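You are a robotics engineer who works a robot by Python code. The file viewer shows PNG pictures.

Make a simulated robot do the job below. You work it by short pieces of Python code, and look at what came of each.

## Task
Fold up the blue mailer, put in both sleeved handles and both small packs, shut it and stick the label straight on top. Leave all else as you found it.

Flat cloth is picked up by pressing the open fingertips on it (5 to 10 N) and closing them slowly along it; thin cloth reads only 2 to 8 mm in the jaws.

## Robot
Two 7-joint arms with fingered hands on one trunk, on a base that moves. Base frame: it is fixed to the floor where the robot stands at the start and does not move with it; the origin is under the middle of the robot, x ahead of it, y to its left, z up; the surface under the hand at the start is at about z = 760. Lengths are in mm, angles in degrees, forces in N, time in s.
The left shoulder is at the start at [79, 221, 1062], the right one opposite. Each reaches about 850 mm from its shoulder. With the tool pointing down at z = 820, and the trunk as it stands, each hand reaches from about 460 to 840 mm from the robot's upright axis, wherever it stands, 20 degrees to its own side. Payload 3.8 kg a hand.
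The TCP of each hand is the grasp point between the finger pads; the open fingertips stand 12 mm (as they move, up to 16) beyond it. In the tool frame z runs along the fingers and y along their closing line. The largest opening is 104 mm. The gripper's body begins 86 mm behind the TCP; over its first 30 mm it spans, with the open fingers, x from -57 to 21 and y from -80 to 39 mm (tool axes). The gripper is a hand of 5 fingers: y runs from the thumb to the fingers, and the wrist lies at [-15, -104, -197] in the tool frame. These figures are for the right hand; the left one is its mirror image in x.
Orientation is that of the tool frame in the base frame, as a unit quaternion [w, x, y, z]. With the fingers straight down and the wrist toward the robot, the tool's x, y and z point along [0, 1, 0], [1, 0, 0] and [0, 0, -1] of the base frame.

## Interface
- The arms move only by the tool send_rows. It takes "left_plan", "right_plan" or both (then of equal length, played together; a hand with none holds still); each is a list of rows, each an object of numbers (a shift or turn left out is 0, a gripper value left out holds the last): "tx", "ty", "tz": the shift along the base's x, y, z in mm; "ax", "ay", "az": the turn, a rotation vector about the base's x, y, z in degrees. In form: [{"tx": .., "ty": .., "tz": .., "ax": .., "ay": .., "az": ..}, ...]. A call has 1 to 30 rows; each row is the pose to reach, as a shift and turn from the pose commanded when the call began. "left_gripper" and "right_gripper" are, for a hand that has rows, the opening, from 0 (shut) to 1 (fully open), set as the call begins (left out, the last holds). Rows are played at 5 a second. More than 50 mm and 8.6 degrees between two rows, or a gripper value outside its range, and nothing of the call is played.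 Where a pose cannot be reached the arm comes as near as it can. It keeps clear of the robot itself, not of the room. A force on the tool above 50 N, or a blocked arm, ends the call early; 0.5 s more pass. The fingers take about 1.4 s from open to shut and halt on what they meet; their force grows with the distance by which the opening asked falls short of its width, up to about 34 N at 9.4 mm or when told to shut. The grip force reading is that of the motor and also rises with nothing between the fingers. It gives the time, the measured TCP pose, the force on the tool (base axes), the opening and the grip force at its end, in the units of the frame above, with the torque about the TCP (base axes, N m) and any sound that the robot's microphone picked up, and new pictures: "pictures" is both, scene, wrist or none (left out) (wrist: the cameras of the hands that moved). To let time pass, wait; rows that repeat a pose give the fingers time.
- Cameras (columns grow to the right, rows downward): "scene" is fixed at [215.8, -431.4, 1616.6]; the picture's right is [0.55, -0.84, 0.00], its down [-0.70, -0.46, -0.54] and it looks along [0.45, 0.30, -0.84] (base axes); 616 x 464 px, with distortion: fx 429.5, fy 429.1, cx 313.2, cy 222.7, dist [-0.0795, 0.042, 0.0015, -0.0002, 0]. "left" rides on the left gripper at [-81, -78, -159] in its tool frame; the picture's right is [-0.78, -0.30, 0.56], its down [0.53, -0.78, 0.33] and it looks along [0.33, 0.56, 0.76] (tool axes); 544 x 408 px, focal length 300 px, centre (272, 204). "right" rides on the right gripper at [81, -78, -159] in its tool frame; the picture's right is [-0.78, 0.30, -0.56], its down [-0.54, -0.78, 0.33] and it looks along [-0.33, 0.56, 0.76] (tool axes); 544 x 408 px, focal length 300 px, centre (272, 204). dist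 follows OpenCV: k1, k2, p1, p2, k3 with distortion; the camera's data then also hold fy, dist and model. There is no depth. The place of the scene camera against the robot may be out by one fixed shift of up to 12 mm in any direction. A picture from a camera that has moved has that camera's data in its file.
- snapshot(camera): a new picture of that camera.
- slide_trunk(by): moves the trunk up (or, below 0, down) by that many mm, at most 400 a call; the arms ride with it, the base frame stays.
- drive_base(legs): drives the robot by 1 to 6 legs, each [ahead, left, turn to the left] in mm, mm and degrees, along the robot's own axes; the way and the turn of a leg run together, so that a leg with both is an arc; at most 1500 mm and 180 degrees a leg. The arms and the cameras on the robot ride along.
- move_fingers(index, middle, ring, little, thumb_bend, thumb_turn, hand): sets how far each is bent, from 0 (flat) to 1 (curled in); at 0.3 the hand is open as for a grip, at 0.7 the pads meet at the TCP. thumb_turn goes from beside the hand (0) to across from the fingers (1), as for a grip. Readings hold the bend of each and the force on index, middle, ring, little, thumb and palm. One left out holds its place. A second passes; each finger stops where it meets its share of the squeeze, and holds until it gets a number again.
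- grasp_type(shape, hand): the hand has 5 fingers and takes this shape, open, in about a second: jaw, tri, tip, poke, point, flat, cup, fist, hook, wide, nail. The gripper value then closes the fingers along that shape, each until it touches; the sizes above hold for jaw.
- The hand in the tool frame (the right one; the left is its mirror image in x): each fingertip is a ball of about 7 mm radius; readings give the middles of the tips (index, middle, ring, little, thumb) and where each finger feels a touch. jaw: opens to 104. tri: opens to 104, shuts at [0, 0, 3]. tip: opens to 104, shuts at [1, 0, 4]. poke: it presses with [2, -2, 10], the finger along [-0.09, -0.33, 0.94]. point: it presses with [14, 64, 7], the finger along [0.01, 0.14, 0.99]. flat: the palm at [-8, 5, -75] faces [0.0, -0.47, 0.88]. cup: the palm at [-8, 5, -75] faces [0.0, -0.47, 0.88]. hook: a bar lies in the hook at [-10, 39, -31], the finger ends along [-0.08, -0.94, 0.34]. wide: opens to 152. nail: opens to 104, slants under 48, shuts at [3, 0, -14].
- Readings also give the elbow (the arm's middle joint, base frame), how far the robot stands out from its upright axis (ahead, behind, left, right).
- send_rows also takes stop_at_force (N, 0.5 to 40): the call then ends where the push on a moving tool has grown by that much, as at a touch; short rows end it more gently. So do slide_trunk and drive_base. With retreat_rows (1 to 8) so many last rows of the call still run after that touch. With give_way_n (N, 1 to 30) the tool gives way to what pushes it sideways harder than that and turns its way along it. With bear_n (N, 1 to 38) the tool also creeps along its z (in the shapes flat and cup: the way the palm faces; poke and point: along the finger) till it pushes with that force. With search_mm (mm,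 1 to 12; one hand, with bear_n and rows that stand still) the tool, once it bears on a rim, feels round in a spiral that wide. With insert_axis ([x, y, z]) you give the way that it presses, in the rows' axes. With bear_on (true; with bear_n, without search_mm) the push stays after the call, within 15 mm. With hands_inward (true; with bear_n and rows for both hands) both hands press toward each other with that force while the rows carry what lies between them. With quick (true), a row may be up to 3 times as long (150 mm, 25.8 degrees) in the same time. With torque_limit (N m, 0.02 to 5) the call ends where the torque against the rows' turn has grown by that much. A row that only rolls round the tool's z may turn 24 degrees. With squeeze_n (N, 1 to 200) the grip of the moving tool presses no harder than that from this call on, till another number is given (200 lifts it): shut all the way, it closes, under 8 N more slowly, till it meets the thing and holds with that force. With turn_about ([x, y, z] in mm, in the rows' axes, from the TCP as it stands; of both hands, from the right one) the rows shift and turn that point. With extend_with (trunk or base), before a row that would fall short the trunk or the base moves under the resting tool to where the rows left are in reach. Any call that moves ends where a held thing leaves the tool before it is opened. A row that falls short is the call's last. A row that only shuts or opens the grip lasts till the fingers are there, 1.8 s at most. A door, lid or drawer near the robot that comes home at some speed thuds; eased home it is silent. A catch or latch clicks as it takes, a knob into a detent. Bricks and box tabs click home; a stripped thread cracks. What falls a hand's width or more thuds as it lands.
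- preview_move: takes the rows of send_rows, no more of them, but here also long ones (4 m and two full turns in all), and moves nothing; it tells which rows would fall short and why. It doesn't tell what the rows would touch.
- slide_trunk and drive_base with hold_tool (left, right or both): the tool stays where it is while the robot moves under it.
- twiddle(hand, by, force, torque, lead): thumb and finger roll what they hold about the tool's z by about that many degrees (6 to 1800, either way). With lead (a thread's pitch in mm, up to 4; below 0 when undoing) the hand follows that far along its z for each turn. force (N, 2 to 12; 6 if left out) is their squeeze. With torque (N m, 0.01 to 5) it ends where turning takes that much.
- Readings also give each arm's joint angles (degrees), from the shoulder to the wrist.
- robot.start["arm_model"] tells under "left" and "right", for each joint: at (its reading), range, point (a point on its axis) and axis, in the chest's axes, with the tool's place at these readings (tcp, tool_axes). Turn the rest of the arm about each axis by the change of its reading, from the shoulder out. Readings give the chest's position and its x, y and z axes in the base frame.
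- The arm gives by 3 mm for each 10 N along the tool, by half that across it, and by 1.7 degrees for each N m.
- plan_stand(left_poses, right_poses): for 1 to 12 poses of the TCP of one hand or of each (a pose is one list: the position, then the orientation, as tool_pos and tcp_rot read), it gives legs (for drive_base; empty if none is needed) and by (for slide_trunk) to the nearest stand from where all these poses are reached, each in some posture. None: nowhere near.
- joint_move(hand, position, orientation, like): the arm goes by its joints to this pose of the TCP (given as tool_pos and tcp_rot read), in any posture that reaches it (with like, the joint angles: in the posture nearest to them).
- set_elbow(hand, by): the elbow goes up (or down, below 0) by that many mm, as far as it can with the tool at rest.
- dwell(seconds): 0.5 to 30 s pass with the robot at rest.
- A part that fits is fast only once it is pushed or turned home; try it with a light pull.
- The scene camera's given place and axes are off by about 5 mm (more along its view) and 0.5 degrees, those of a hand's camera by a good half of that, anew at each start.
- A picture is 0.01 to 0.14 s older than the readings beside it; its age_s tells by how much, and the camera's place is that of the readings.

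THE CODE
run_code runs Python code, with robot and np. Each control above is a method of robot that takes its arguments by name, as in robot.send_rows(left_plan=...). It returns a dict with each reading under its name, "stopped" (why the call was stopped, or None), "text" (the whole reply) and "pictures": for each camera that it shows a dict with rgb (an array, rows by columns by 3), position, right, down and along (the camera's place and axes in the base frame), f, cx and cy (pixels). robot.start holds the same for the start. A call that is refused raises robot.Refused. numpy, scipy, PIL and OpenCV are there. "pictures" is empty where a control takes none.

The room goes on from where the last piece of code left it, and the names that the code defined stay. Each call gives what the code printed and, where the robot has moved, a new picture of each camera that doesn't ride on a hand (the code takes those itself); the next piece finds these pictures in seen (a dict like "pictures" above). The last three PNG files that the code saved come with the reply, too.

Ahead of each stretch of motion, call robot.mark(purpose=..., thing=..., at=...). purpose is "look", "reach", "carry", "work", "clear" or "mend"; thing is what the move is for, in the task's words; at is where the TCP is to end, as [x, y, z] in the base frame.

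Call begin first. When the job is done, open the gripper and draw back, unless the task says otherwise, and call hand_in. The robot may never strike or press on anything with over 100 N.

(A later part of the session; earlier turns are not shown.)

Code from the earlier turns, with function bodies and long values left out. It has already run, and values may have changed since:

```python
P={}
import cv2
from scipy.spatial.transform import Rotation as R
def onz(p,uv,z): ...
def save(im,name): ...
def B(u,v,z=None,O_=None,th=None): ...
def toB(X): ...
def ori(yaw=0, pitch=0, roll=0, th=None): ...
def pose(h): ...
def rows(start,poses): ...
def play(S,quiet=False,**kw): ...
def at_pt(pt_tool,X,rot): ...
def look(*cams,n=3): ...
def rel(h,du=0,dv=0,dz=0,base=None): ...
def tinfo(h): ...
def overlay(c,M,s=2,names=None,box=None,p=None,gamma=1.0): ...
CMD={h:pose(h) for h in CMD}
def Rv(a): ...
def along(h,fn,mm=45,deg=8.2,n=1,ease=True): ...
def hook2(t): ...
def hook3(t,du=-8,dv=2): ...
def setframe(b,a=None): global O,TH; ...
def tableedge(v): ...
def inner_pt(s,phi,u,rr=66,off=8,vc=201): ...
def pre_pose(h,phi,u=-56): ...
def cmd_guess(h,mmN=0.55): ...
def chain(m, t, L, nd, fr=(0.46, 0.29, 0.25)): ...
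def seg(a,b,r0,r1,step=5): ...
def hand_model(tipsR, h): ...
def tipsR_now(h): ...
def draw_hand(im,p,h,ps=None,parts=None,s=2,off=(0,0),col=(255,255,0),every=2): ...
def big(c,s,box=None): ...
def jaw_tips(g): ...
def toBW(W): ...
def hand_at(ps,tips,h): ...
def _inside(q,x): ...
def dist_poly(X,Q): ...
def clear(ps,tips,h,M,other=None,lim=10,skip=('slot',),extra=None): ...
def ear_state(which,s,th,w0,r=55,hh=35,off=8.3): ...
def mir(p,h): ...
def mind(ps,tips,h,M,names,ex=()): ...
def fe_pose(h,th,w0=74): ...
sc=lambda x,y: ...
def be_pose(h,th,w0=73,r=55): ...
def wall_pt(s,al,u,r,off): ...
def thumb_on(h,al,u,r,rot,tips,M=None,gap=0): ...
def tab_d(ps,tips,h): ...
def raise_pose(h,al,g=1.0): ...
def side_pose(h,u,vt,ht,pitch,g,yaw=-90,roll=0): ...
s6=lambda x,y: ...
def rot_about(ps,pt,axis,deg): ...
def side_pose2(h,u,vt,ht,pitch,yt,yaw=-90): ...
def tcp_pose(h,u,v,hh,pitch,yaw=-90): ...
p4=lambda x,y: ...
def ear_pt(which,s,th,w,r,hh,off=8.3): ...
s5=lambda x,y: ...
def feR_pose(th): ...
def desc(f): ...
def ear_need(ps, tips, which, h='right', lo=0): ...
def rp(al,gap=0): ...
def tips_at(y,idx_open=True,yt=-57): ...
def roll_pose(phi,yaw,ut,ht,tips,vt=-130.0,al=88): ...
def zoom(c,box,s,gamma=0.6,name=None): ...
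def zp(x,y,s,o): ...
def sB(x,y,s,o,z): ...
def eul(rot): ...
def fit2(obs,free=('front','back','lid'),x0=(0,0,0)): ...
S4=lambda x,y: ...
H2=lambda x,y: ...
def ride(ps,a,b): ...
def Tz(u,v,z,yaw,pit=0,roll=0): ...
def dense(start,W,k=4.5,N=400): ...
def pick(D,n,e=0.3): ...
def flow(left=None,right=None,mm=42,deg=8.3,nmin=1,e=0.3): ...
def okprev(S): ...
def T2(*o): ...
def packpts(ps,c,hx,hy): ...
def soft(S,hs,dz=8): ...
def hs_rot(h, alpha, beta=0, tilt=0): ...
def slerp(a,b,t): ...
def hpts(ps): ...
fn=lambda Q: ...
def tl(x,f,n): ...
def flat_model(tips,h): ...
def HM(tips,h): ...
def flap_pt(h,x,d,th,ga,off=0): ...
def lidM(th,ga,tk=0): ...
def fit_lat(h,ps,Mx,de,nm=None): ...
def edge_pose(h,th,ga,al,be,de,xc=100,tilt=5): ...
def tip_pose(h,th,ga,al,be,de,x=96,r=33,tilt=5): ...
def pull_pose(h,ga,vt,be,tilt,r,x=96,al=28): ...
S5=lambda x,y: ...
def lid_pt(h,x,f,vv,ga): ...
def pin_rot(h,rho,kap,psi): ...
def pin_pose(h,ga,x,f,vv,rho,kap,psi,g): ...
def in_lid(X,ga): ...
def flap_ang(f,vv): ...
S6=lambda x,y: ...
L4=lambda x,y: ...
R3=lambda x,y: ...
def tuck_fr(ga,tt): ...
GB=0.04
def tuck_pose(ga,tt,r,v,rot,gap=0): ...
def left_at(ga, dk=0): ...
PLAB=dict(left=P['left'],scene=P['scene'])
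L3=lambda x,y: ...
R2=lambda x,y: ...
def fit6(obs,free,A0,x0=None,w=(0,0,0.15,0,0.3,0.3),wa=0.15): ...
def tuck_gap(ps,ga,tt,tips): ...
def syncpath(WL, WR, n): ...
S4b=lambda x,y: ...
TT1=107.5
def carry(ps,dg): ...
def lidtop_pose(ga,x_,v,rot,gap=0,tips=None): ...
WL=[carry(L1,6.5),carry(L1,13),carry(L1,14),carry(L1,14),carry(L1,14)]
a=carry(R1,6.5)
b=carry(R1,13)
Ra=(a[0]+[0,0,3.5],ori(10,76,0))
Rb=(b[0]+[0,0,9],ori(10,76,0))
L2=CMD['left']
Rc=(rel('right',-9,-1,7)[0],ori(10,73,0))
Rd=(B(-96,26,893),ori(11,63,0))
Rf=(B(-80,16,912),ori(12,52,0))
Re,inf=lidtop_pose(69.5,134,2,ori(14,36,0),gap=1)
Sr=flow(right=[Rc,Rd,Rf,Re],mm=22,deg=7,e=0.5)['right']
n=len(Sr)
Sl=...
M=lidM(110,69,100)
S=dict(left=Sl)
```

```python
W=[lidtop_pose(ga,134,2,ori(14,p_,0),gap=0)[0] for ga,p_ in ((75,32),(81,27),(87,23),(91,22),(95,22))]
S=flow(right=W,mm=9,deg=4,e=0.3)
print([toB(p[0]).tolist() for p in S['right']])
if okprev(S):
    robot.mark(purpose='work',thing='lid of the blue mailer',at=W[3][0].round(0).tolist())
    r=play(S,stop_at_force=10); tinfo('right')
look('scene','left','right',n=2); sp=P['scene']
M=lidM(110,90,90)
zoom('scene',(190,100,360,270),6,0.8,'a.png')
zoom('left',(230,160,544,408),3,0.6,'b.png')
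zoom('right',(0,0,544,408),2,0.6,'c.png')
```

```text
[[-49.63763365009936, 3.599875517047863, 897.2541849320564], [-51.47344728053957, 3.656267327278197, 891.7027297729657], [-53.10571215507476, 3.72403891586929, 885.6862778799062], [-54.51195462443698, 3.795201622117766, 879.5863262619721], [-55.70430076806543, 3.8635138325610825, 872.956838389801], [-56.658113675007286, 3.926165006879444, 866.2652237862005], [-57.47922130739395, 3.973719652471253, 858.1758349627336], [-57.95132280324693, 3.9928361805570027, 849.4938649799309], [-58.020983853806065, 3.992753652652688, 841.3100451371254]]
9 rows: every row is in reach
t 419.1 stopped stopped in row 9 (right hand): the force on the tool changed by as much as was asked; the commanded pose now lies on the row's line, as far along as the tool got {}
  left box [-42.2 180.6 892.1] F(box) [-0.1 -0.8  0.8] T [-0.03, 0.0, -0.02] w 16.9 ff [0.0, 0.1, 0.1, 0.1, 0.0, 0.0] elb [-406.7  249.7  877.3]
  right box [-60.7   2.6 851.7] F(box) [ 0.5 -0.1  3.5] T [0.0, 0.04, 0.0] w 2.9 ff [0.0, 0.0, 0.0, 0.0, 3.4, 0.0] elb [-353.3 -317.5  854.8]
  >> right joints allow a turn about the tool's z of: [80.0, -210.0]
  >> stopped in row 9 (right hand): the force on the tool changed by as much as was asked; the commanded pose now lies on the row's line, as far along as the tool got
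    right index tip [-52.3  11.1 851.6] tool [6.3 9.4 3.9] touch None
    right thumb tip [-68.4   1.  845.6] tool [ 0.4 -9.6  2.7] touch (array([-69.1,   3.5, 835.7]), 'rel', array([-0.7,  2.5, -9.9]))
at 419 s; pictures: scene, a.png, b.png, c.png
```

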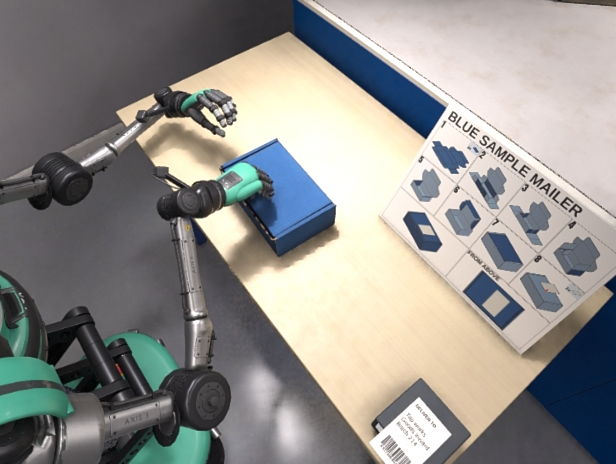

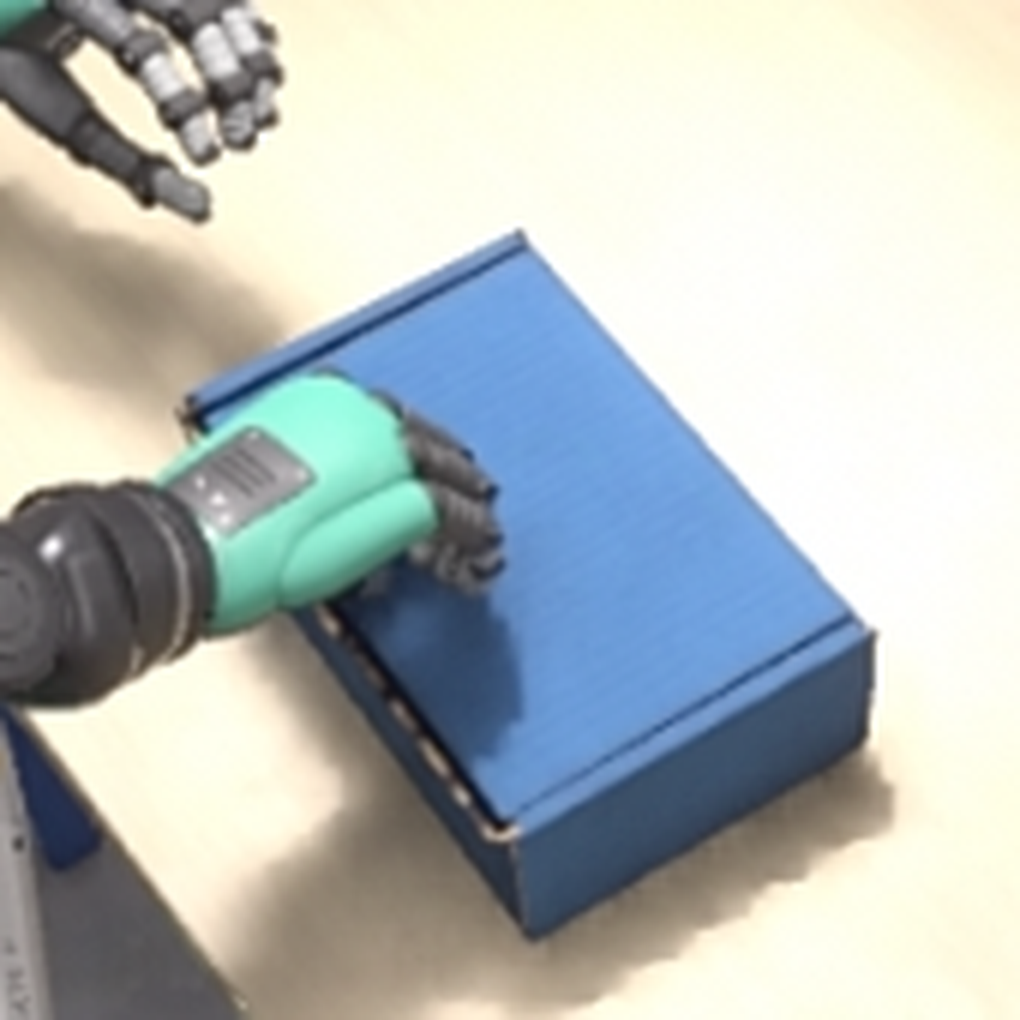

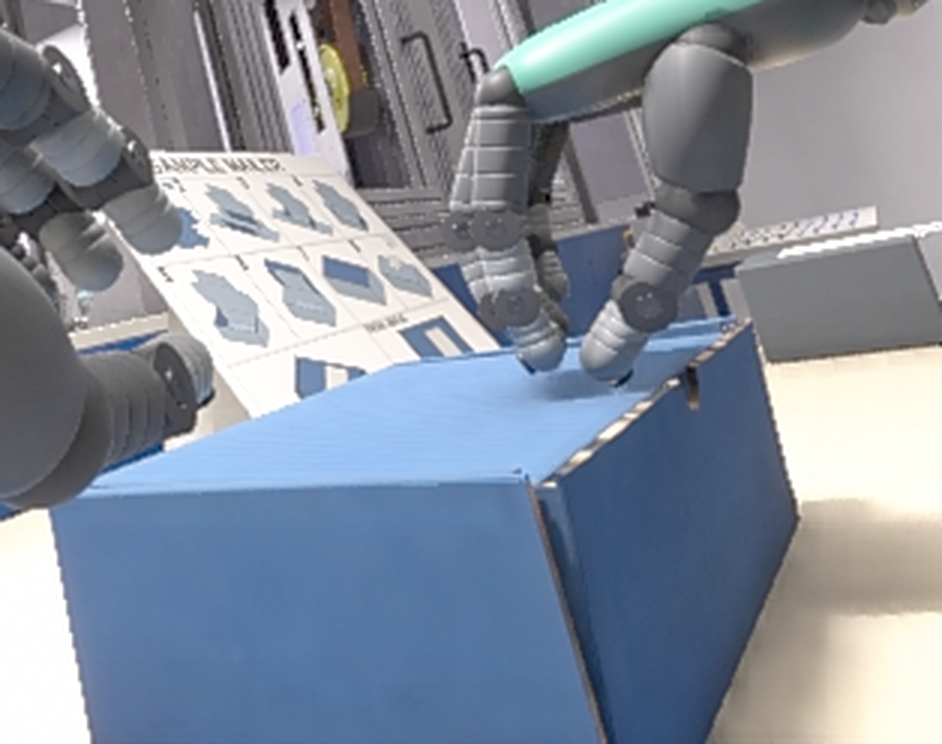

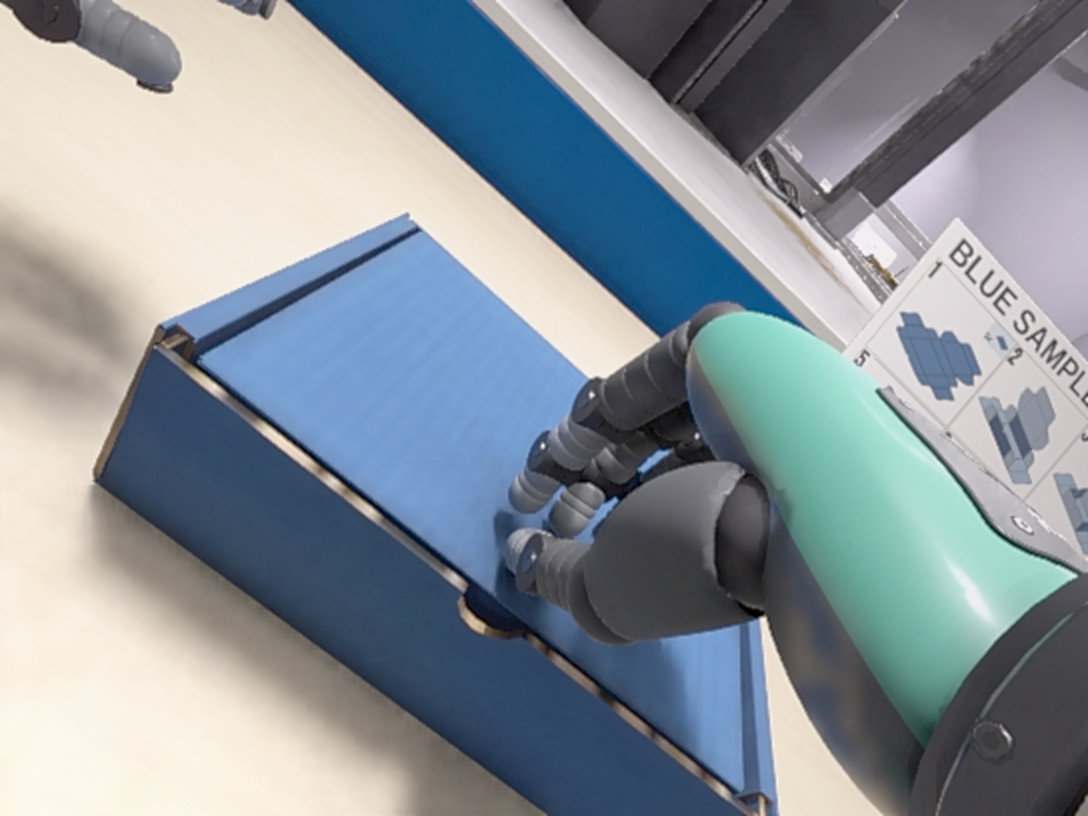

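```python
look('scene',n=6); sp=P['scene']
zoom('scene',(355,365,485,464),8,0.8,'a.png')
P['pl']=PLAB['left']; zoom('pl',(440,235,544,325),10,0.8,'b.png')
zoom('scene',(440,220,600,350),7,1.0,'c.png')
```

```text
at 419 s; pictures: a.png, b.png, c.png
```

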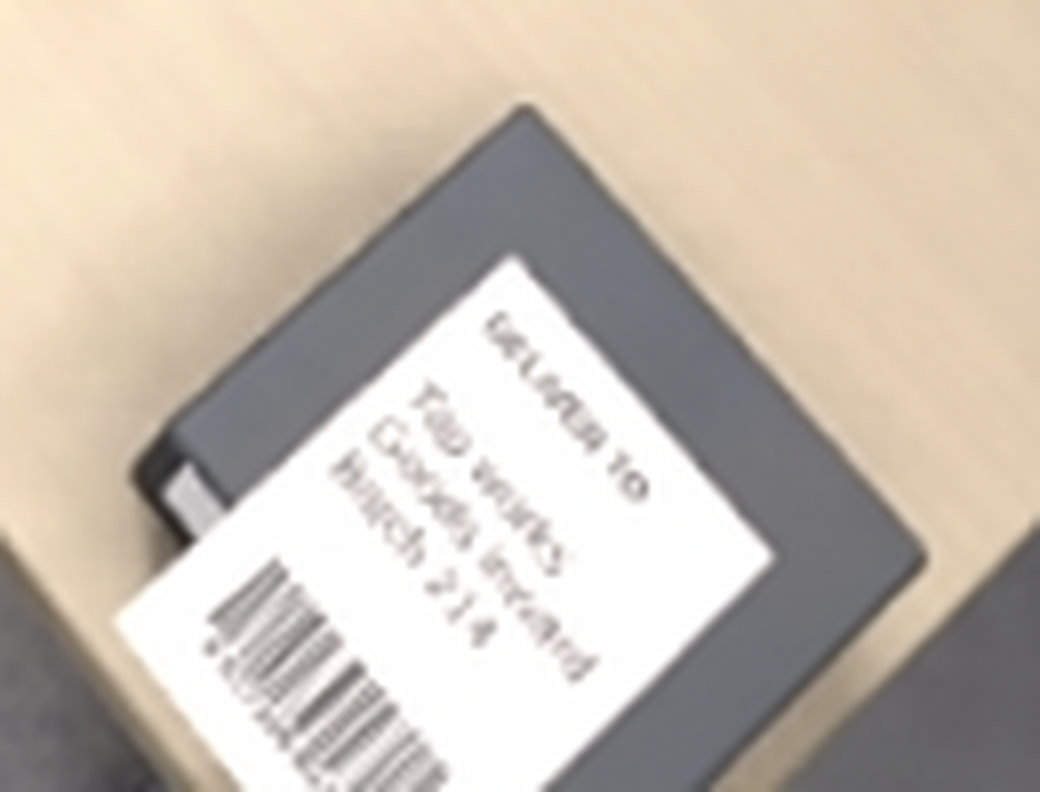

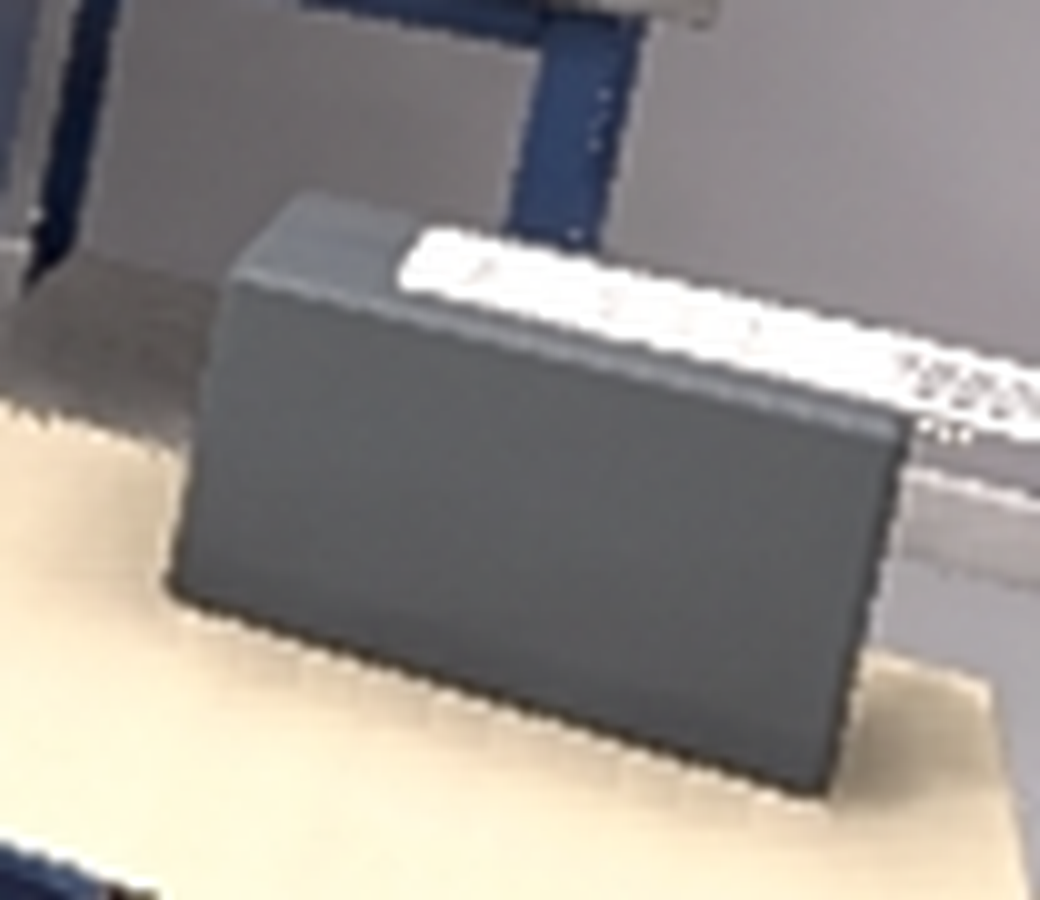

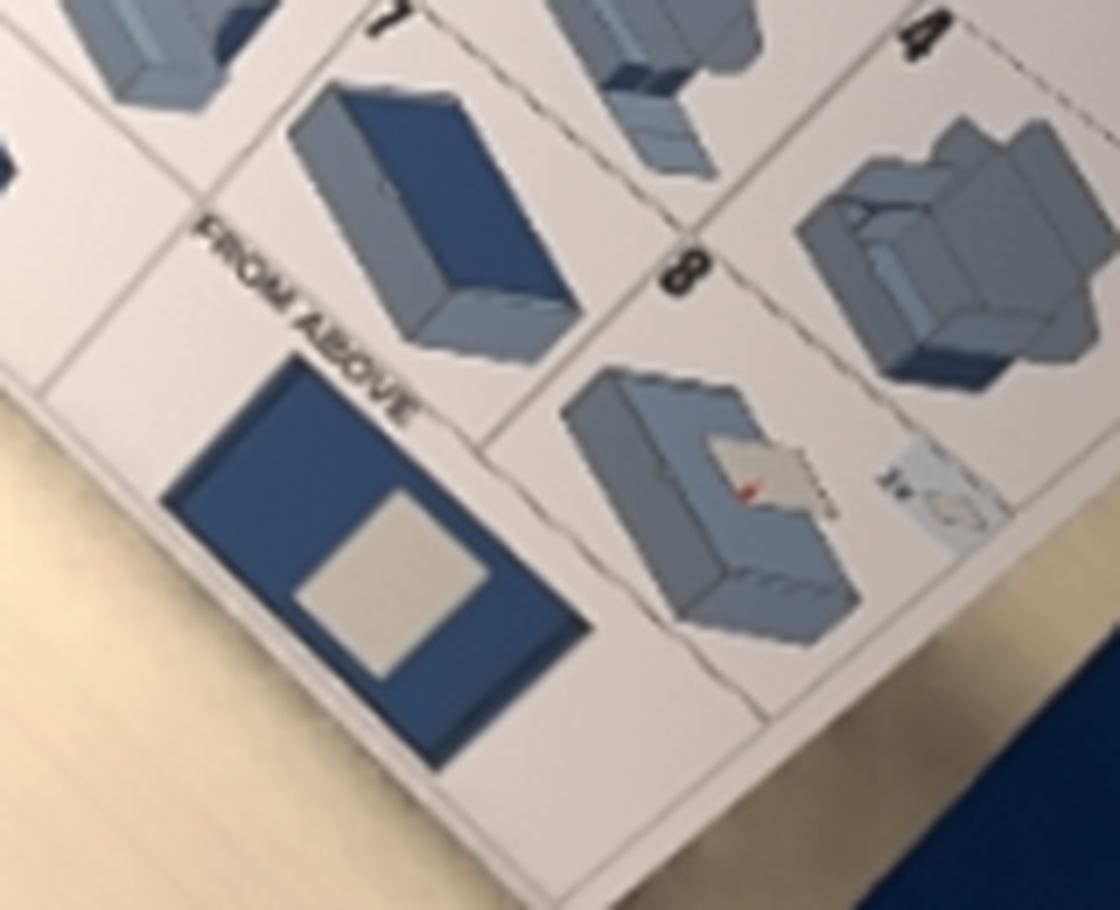

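```python
src=np.float32([(297,353),(594,629),(437,773),(160,499)]); dst=np.float32([(78,121),(78,-121),(-78,-121),(-78,121)])
Hh=cv2.getPerspectiveTransform(src,dst); print(cv2.perspectiveTransform(np.float32([[(402,488),(492,572),(384,682),(292,596)]]),Hh).round(1))
D8=lambda x,y: zp(x,y,8,(355,365)); PL=lambda x,y: zp(x,y,10,(440,235)); pl0=PLAB['left']
for n,o in dict(disp_backL=[(sp,D8(527,100)),(pl0,PL(232,272))],disp_backR=[(sp,D8(930,558)),(pl0,PL(300,192))],disp_frontL=[(sp,D8(165,425)),(pl0,PL(905,432))],
   disp_frontL_bot=[(sp,D8(130,475)),(pl0,PL(828,797))],lab_backL=[(sp,D8(514,253)),(pl0,PL(395,285))],lab_backR=[(sp,D8(777,556)),(pl0,PL(430,226))]).items():
    print(n,*T2(*o))
for z in (825,830,835,840):
    c=[toB(onz(sp,D8(*q),z)) for q in ((514,253),(777,556),(112,620))]
    print(z,np.round(c,1).tolist(),np.linalg.norm(c[0]-c[1]).round(1),np.linalg.norm(c[0]-c[2]).round(1))
print('bottom front L',toB(onz(sp,D8(130,475),760.7)))
```

```text
[[[ 57.9  16. ]
  [ 58.  -57.1]
  [-56.9 -60.1]
  [-59.2  16.9]]]
disp_backL [  -7.2 -503.2  834.6] 1.8
disp_backR [   2.7 -621.2  835.7] 1.4
disp_frontL [-114.7 -512.7  835.9] 2.1
disp_frontL_bot [-115.  -513.5  764.1] 2.9
lab_backL [ -31.5 -526.6  836.5] 2.2
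lab_backR [ -25.2 -603.1  838.3] 2.2
825 [[-25.7, -526.1, 825.0], [-18.8, -603.9, 825.0], [-142.6, -536.6, 825.0]] 78.1 117.3
830 [[-27.2, -526.2, 830.0], [-20.3, -603.5, 830.0], [-143.3, -536.7, 830.0]] 77.6 116.6
835 [[-28.7, -526.4, 835.0], [-21.9, -603.2, 835.0], [-144.1, -536.8, 835.0]] 77.1 115.9
840 [[-30.2, -526.5, 840.0], [-23.4, -602.8, 840.0], [-144.8, -536.8, 840.0]] 76.6 115.1
bottom front L [-111.5 -513.4  760.7]
at 419 s; pictures: none, as the robot has not moved
```

```python
ZL=836.0
c=[toB(onz(sp,D8(*q),ZL)) for q in ((514,253),(777,556),(112,620))]
dl=(c[0]-c[2]); YL=np.degrees(np.arctan2(dl[1],dl[0])); dl/=np.linalg.norm(dl)
LF=c[2]+(c[1]-c[0])/2; print('label front mid',LF,'yaw',YL)
def lab_pose(s,dz=0,yaw=None,pit=92,lat=0):
    yw=YL if yaw is None else yaw
    X=LF+dl*s+np.array([-dl[1],dl[0],0])*lat+[0,0,dz]; return at_pt(np.array([-1,-0.5,3.5]),X,ori(yw,pit,0))
def pvw(W,h='right'):
    pv=robot.preview_move(**{h+'_plan':rows(CMD[h],W)}); return pv['text']
for yaw in (YL,YL-15):
  for pit in (92,84):
    W=[rel('right',-10,-5,40),(B(-170,-300,900),ori(yaw,60,0)),lab_pose(-60,5,yaw,pit),lab_pose(12,0,yaw,pit),lab_pose(-10,50,yaw,pit)]
    print(yaw,pit,pvw(W)[:500]); print()
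```

```text
label front mid [-140.8 -575.1  836. ] yaw 5.151107005267772
5.151107005267772 92 right hand would fall short: row 2, 3 (row 2: joint 4 at its end (1 is at the shoulder); short by 116.0 mm and 14.0 degrees; another posture of the arm reaches the last pose; with extend_with the robot looks for a place from which the rows are in reach)
right fingertips at the last pose, as now bent (base frame): [[304.0, -501.0, 894.0], [299.0, -517.0, 894.0], [290.0, -531.0, 895.0], [273.0, -542.0, 896.0], [302.0, -506.0, 875.0]]

5.151107005267772 84 right hand would fall short: row 2, 3 (row 2: joint 4 at its end (1 is at the shoulder); short by 116.0 mm and 14.0 degrees; another posture of the arm reaches the last pose; with extend_with the robot looks for a place from which the rows are in reach)
right fingertips at the last pose, as now bent (base frame): [[306.0, -501.0, 894.0], [300.0, -517.0, 894.0], [291.0, -531.0, 895.0], [275.0, -543.0, 898.0], [301.0, -506.0, 875.0]]

-9.848892994732228 92 right hand would fall short: row 2, 3 (row 2: joint 4 at its end (1 is at the shoulder); short by 97.0 mm and 14.0 degrees; another posture of the arm reaches the last pose; with extend_with the robot looks for a place from which the rows are in reach)
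right fingertips at the last pose, as now bent (base frame): [[306.0, -502.0, 894.0], [296.0, -516.0, 894.0], [284.0, -527.0, 895.0], [265.0, -533.0, 896.0], [302.0, -506.0, 875.0]]

-9.848892994732228 84 right hand would fall short: row 2, 3 (row 2: joint 4 at its end (1 is at the shoulder); short by 97.0 mm and 14.0 degrees; another posture of the arm reaches the last pose; with extend_with the robot looks for a place from which the rows are in reach)
right fingertips at the last pose, as now bent (base frame): [[307.0, -502.0, 894.0], [298.0, -516.0, 894.0], [286.0, -528.0, 895.0], [267.0, -534.0, 898.0], [301.0, -506.0, 875.0]]
at 419 s; pictures: scene
```

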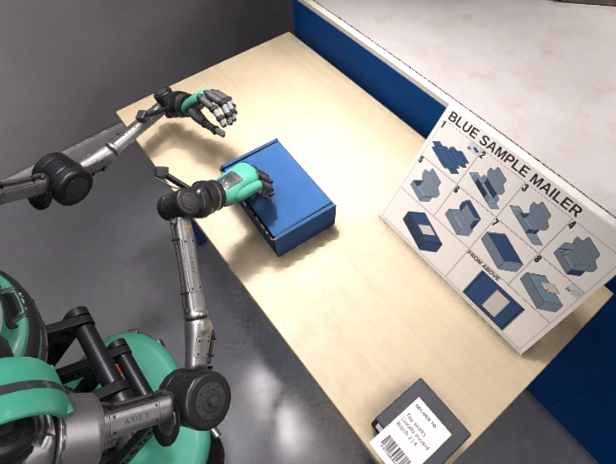

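```python
def boxpolys(c4,z0,z1,name):
    c4=np.array(c4,float); out={name+'top':np.c_[c4,np.full(4,z1)]}
    for i in range(4):
        a,b=c4[i],c4[(i+1)%4]; out[name+str(i)]=np.array([[*a,z0],[*b,z0],[*b,z1],[*a,z1]])
    return out
DISP=boxpolys([(-7.2,-503.2),(2.7,-621.2),(-104.8,-630.7),(-114.7,-512.7)],761,836,'disp')
DISP['label']=np.array([c[0],c[1],c[2]+c[1]-c[0],c[2]])
MB=lidM(110,90,90)
PRE=lab_pose(-45,0,YL,92)
W=[(rel('right',-3,-8,28)[0],ori(14,26,0)),(B(-68,-120,900),ori(12,45,0)),(B(-78,-280,892),ori(8,68,0)),(B(-125,-440,868),ori(5,86,0)),(B(-178,-535,843),ori(5,92,0)),PRE]
S=flow(right=W,mm=44)
for ps in S['right']: print(toB(ps[0]).round(0),clear(ps,jaw_tips(0.35),'right',{**DISP,**MB},lim=25),'| wr-sh',np.linalg.norm(ps[0]+ps[1].apply([-15,-104,-197])-[34,-89.3,1062]).round())
print(pvw(S['right']+[lab_pose(12,0,YL,92),lab_pose(0,40,YL,92)]))
```

```text
[-63.  -3. 876.] front:thumb 16 lid:thumb 16 tuck:thumb 16 | wr-sh 413.0
[-66. -22. 888.]  | wr-sh 390.0
[-67. -51. 894.]  | wr-sh 367.0
[-67. -83. 898.]  | wr-sh 347.0
[ -68. -118.  900.]  | wr-sh 331.0
[ -69. -154.  899.]  | wr-sh 320.0
[ -70. -191.  898.]  | wr-sh 316.0
[ -72. -230.  896.]  | wr-sh 319.0
[ -76. -269.  893.]  | wr-sh 328.0
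[ -83. -309.  889.]  | wr-sh 341.0
[ -93. -349.  884.]  | wr-sh 358.0
[-105. -386.  878.]  | wr-sh 378.0
[-119. -425.  871.]  | wr-sh 399.0
[-135. -459.  864.]  | wr-sh 419.0
[-154. -490.  855.]  | wr-sh 438.0
[-171. -520.  846.] label:thumb 25 | wr-sh 457.0
[-183. -550.  840.]  | wr-sh 475.0
[-189. -578.  836.]  | wr-sh 492.0
every row is in reach
right fingertips at the last pose, as now bent (base frame): [[314.0, -504.0, 884.0], [308.0, -520.0, 884.0], [299.0, -534.0, 885.0], [283.0, -545.0, 886.0], [312.0, -509.0, 865.0]]
at 419 s; pictures: scene
```

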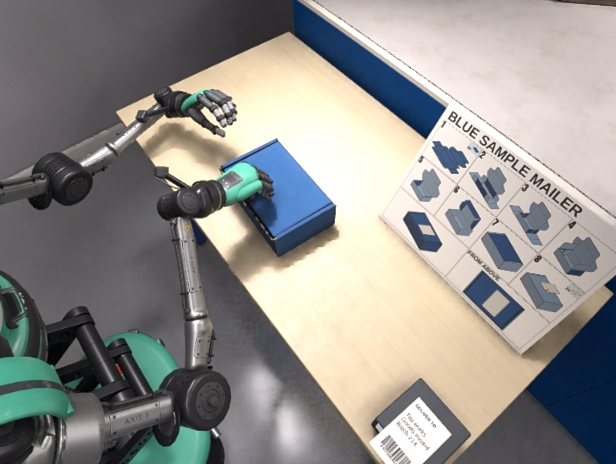

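```python
robot.mark(purpose='clear',thing='lid of the blue mailer',at=S['right'][1][0].round(0).tolist())
Sall=S['right']
r=play(dict(right=[rel('right',-1,-1,8)]+Sall[:2]))
look('scene','left','right',n=2); sp=P['scene']
zoom('scene',(190,100,360,270),6,0.8,'a.png')
zoom('left',(230,160,544,408),3,0.6,'b.png')
zoom('right',(0,0,544,408),2,0.6,'c.png')
```

```text
t 420.2 stopped None {}
  left box [-41.9 180.6 892.1] F(box) [-1.   0.8  0.1] T [-0.01, 0.0, 0.02] w 16.9 ff [0.0, 0.0, 0.0, 0.1, 0.1, 0.0] elb [-406.   252.5  877.7]
  right box [-65.6 -21.8 887.2] F(box) [ 0.7  0.4 -0.1] T [0.0, -0.04, -0.02] w 4.5 ff [0.0, 0.0, 0.0, 0.0, 0.0, 0.1] elb [-365.8 -348.7  850.6]
  >> right joints allow a turn about the tool's z of: [80.0, -230.0]
at 420 s; pictures: scene, a.png, b.png, c.png
```

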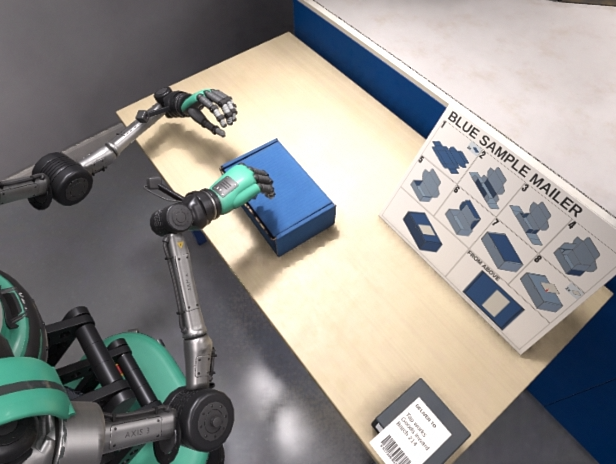

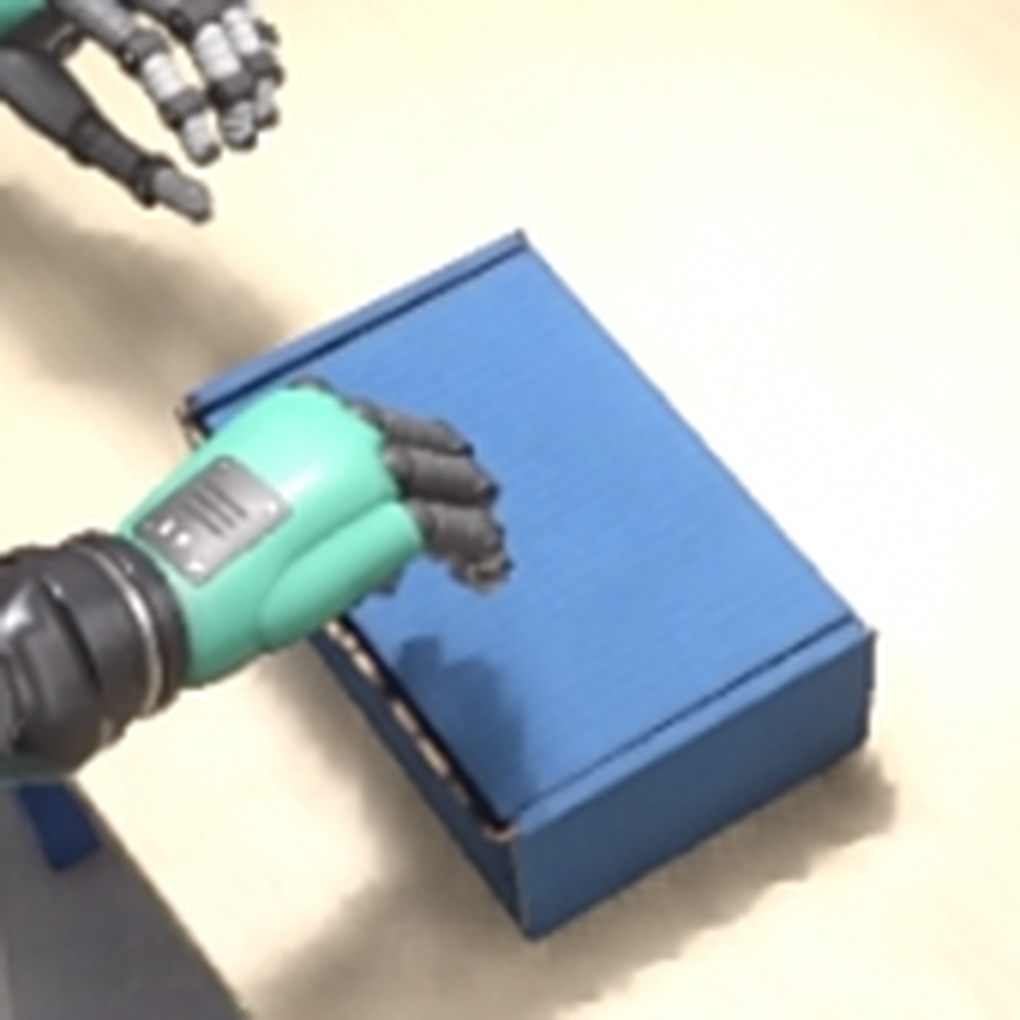

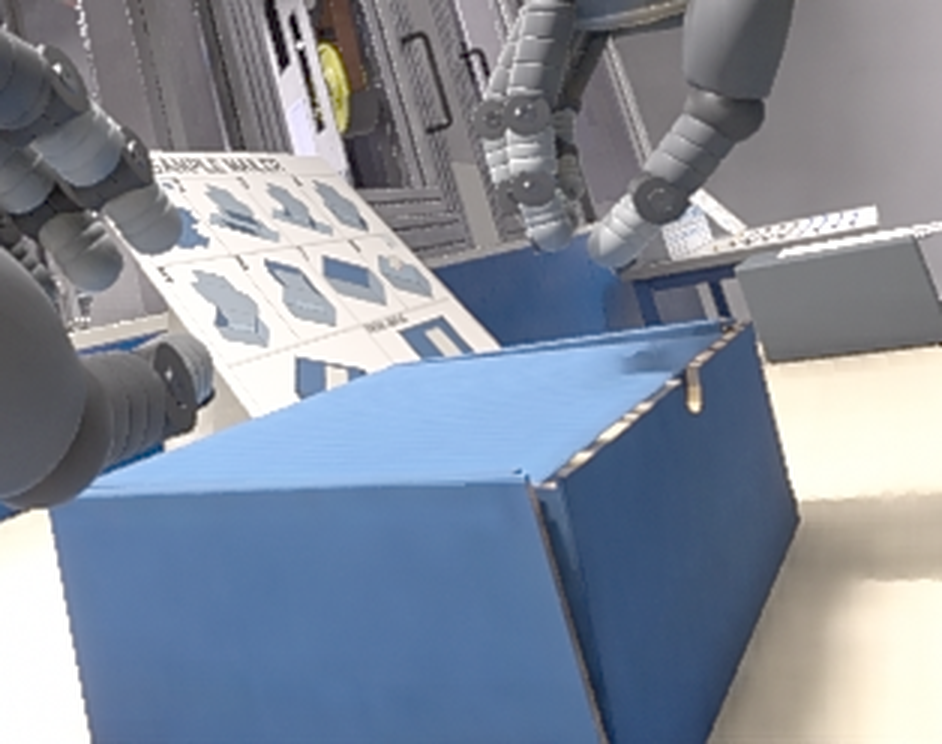

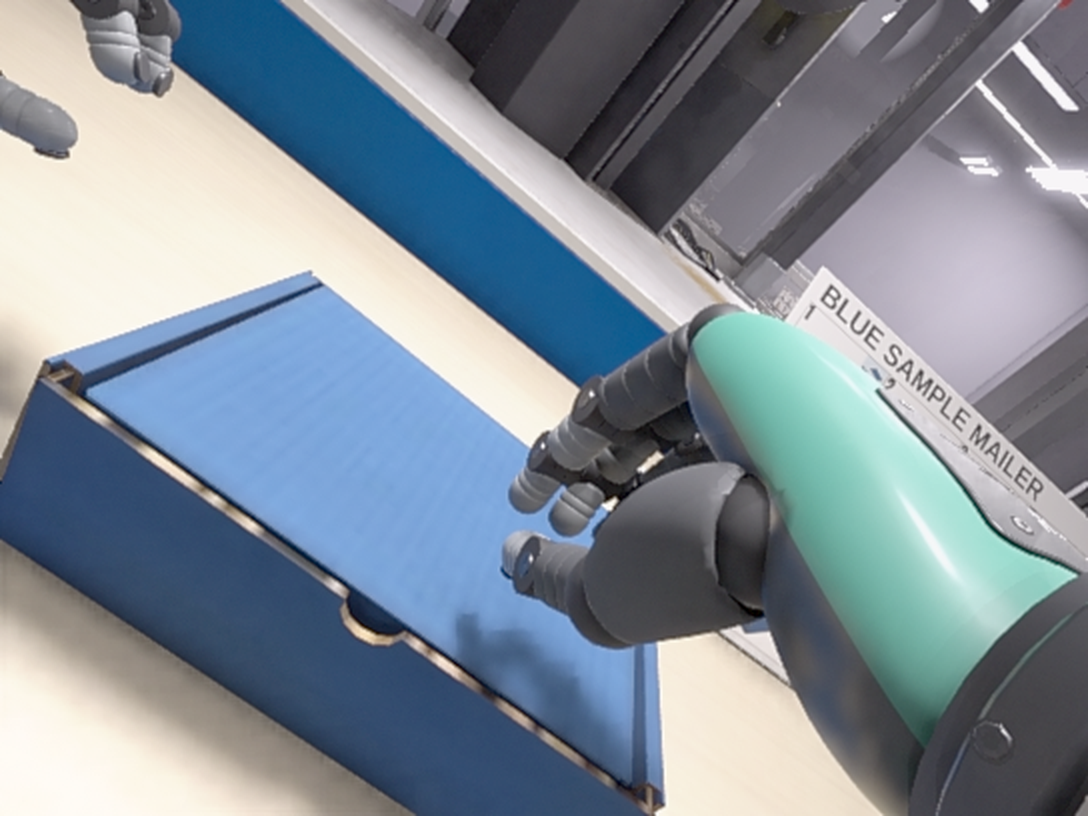

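```python
PBOX={k:P[k] for k in ('scene','left','right')}
S=flow(right=W[1:],mm=44)
if okprev(S):
    robot.mark(purpose='reach',thing='label',at=lab_pose(12,0,YL,92)[0].round(0).tolist())
    r=play(S,right_gripper=0.3)
print(toB(CMD['right'][0]),eul(pose('right')[1]))
look('scene','right',n=4); sp=P['scene']
save(overlay('right',DISP,2,gamma=0.8),'b.png')
save(overlay('scene',DISP,4,box=(280,330,500,464)),'a.png')
zoom('right',(130,130,400,340),4,0.7,'c.png')
```

```text
16 rows: every row is in reach
t 424.5 stopped None {}
  left box [-40.4 178.2 892.4] F(box) [-0.7  0.1  0.2] T [0.01, -0.04, 0.01] w 16.9 ff [0.0, 0.0, 0.0, 0.0, 0.0, 0.1] elb [-407.6  251.6  879.3]
  right box [-187.9 -580.9  832.7] F(box) [0.  0.4 0.2] T [0.02, 0.02, -0.01] w 30.6 ff [0.0, 0.1, 0.0, 0.0, 0.0, 0.0] elb [-635.1 -422.4  803.8]
  >> right joints allow a turn about the tool's z of: [90.0, -230.0]
[-189.2 -578.5  836.4] yaw 5.5 pitch 92.1 xz 0.3
at 424 s; pictures: scene, b.png, a.png, c.png
```

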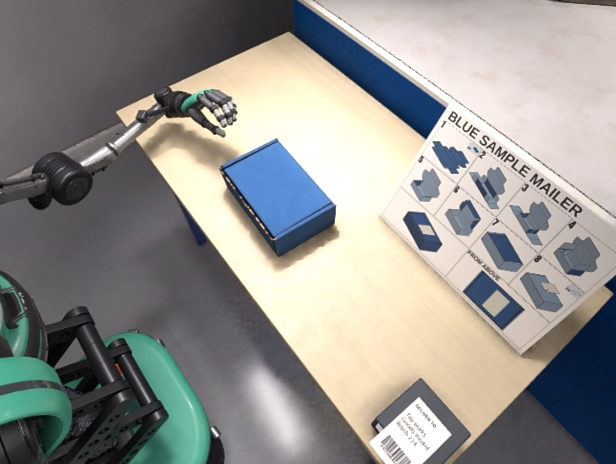

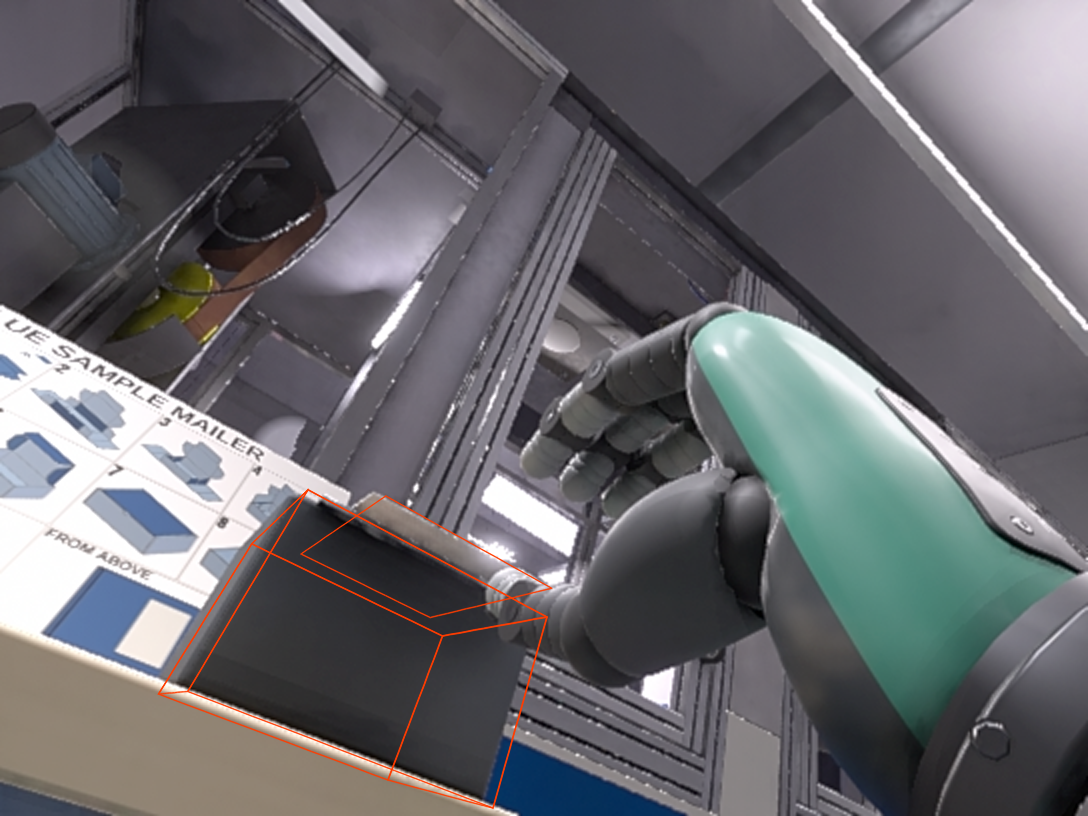

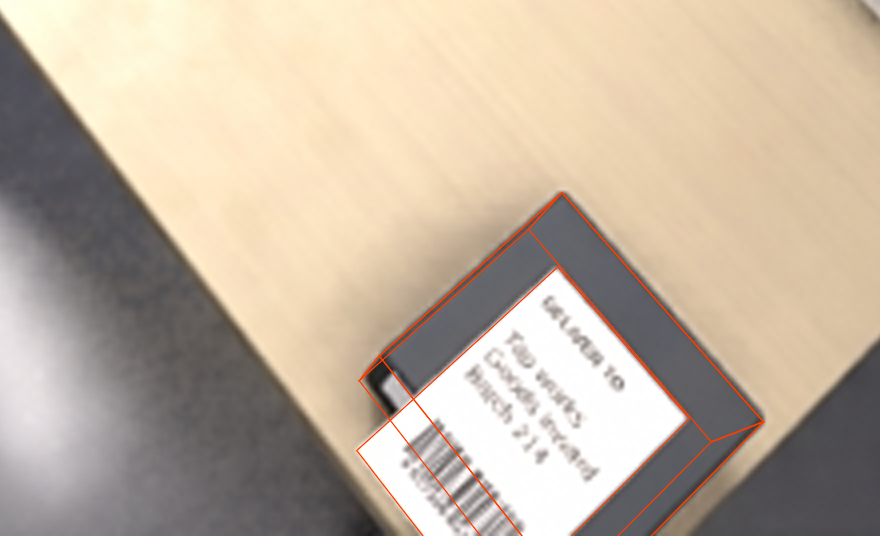

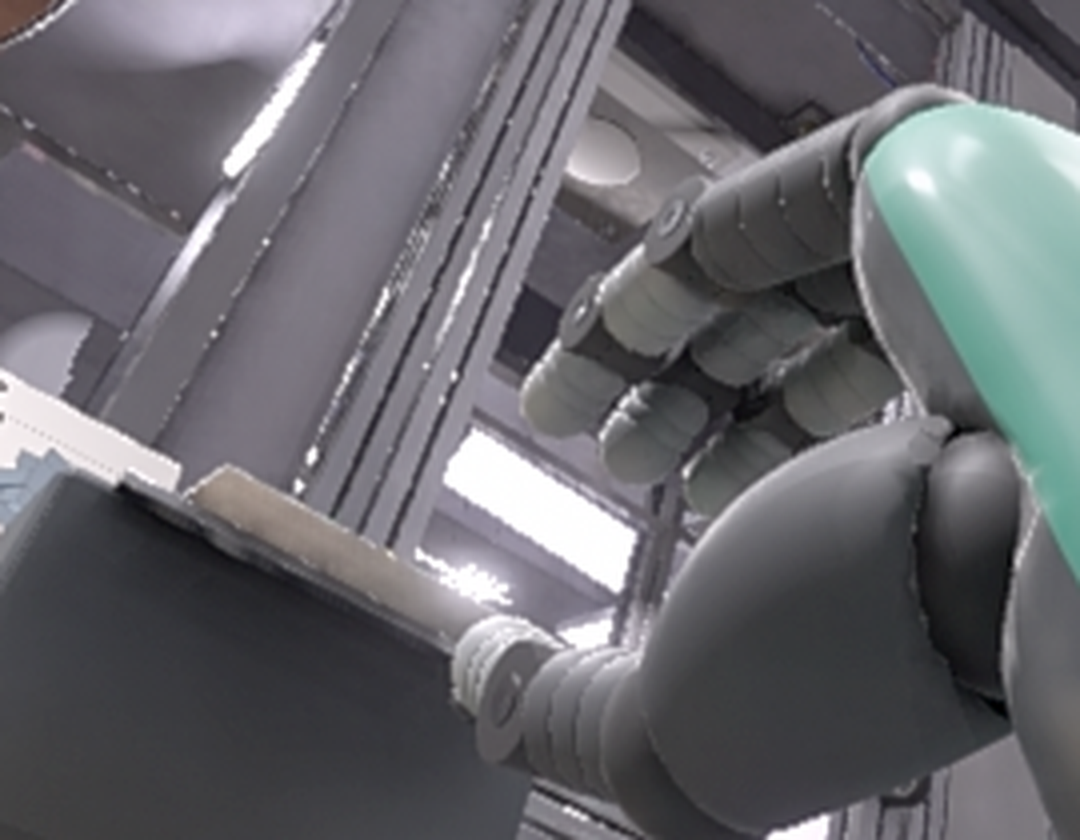

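```python
pr=P['right']; R4=lambda x,y: zp(x,y,4,(130,130))
def tcp_from_cam(p,h):
    s=1 if h=='right' else -1
    Ct=np.array([[-0.78,0.30*s,-0.56*s],[-0.54*s,-0.78,0.33],[-0.33*s,0.56,0.76]]); Cw=np.array([p['right'],p['down'],p['along']])
    rot=R.align_vectors(Cw,Ct)[0]; return np.array(p['position'])-rot.apply([81*s,-78,-159]),rot
print('tcp by cam',toB(tcp_from_cam(pr,'right')[0]), 'before: cam',toB(tcp_from_cam(PBOX['right'],'right')[0]),'read [-65.6 -21.8 887.2]')
print('label FL',*T2((sp,D8(112,620)),(pr,R4(225,465))))
print('lip FL',*T2((sp,D8(160,492)),(pr,R4(118,486))))
print('disp FL top',*T2((sp,D8(168,428)),(pr,R4(68,473))))
print('label edge pts on z=836',[toB(onz(pr,R4(*q),836.5)) for q in ((225,465),(330,522),(420,570))])
print('lip edge on z=836',[toB(onz(pr,R4(*q),835.5)) for q in ((125,475),(250,535),(440,632))])
```

```text
tcp by cam [-188.3 -578.   833. ] before: cam [-66.3 -21.2 885.5] read [-65.6 -21.8 887.2]
label FL [-143.9 -534.6  834.9] 2.2
lip FL [-120.5 -520.7  831.1] 1.7
disp FL top [-111.7 -511.6  832.1] 1.7
label edge pts on z=836 [array([-140. , -532.8,  836.5]), array([-138.5, -555.1,  836.5]), array([-137.5, -575.3,  836.5])]
lip edge on z=836 [array([-115.3, -519.3,  835.5]), array([-116.3, -546. ,  835.5]), array([-114.7, -591.1,  835.5])]
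at 424 s; pictures: none, as the robot has not moved
```

```python
LF=np.array([-140.6,-574.2,835.6])
G=lab_pose(12,0.6,YL,92)
S=flow(right=[G],mm=18,e=0.8)
robot.mark(purpose='reach',thing='label',at=G[0].round(0).tolist())
r=play(S,right_gripper=0.16,quiet=True); print(r['stopped'],toB(r['right_tool_pos']),r['right_force'],r['right_finger forces'])
if not r['stopped'] and max(r['right_finger forces'])<1:
    r=play(dict(right=[G]),right_gripper=0,squeeze_n=10); tinfo('right')
look('scene','right',n=4); sp=P['scene']
zoom('scene',(330,365,485,464),6,0.8,'a.png')
zoom('right',(130,130,400,340),4,0.7,'c.png')
```

```text
None [-131.3 -571.9  834.1] [0.5, 0.0, -0.5] [0.0, 0.0, 0.1, 0.0, 0.0, 0.0]
t 427.4 stopped None {}
  left box [-40.6 178.6 892.3] F(box) [-1.  -0.5  0. ] T [-0.02, -0.01, 0.04] w 16.9 ff [0.0, 0.0, 0.0, 0.0, 0.0, 0.0] elb [-407.6  251.6  879.3]
  right box [-131.6 -573.8  836.1] F(box) [ 0.2 -0.   2.3] T [-0.05, 0.01, -0.04] w 0.0 ff [4.8, 3.0, 2.7, 0.1, 7.1, 0.0] elb [-591.8 -430.4  798.3]
  >> right joints allow a turn about the tool's z of: [240.0, -220.0]
    right index tip [-128.2 -567.1  840.4] tool [6.4 4.1 4.2] touch (array([-128.7, -567.3,  835.7]), 'rel', array([-0.5, -0.1, -4.6]))
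    right middle tip [-127.4 -583.7  840.9] tool [-10.2   4.7   3.6] touch (array([-127. , -583.2,  835.9]), 'rel', array([ 0.3,  0.5, -5. ]))
    right ring tip [-129.  -601.5  841.7] tool [-27.8   5.6   0.5] touch (array([-128.5, -602. ,  836.3]), 'rel', array([ 0.4, -0.5, -5.4]))
    right thumb tip [-129.6 -573.5  829.5] tool [ 0.1 -6.7  1.8] touch (array([-129.2, -573.4,  835.3]), 'rel', array([0.4, 0.1, 5.8]))
at 427 s; pictures: scene, a.png, c.png
```

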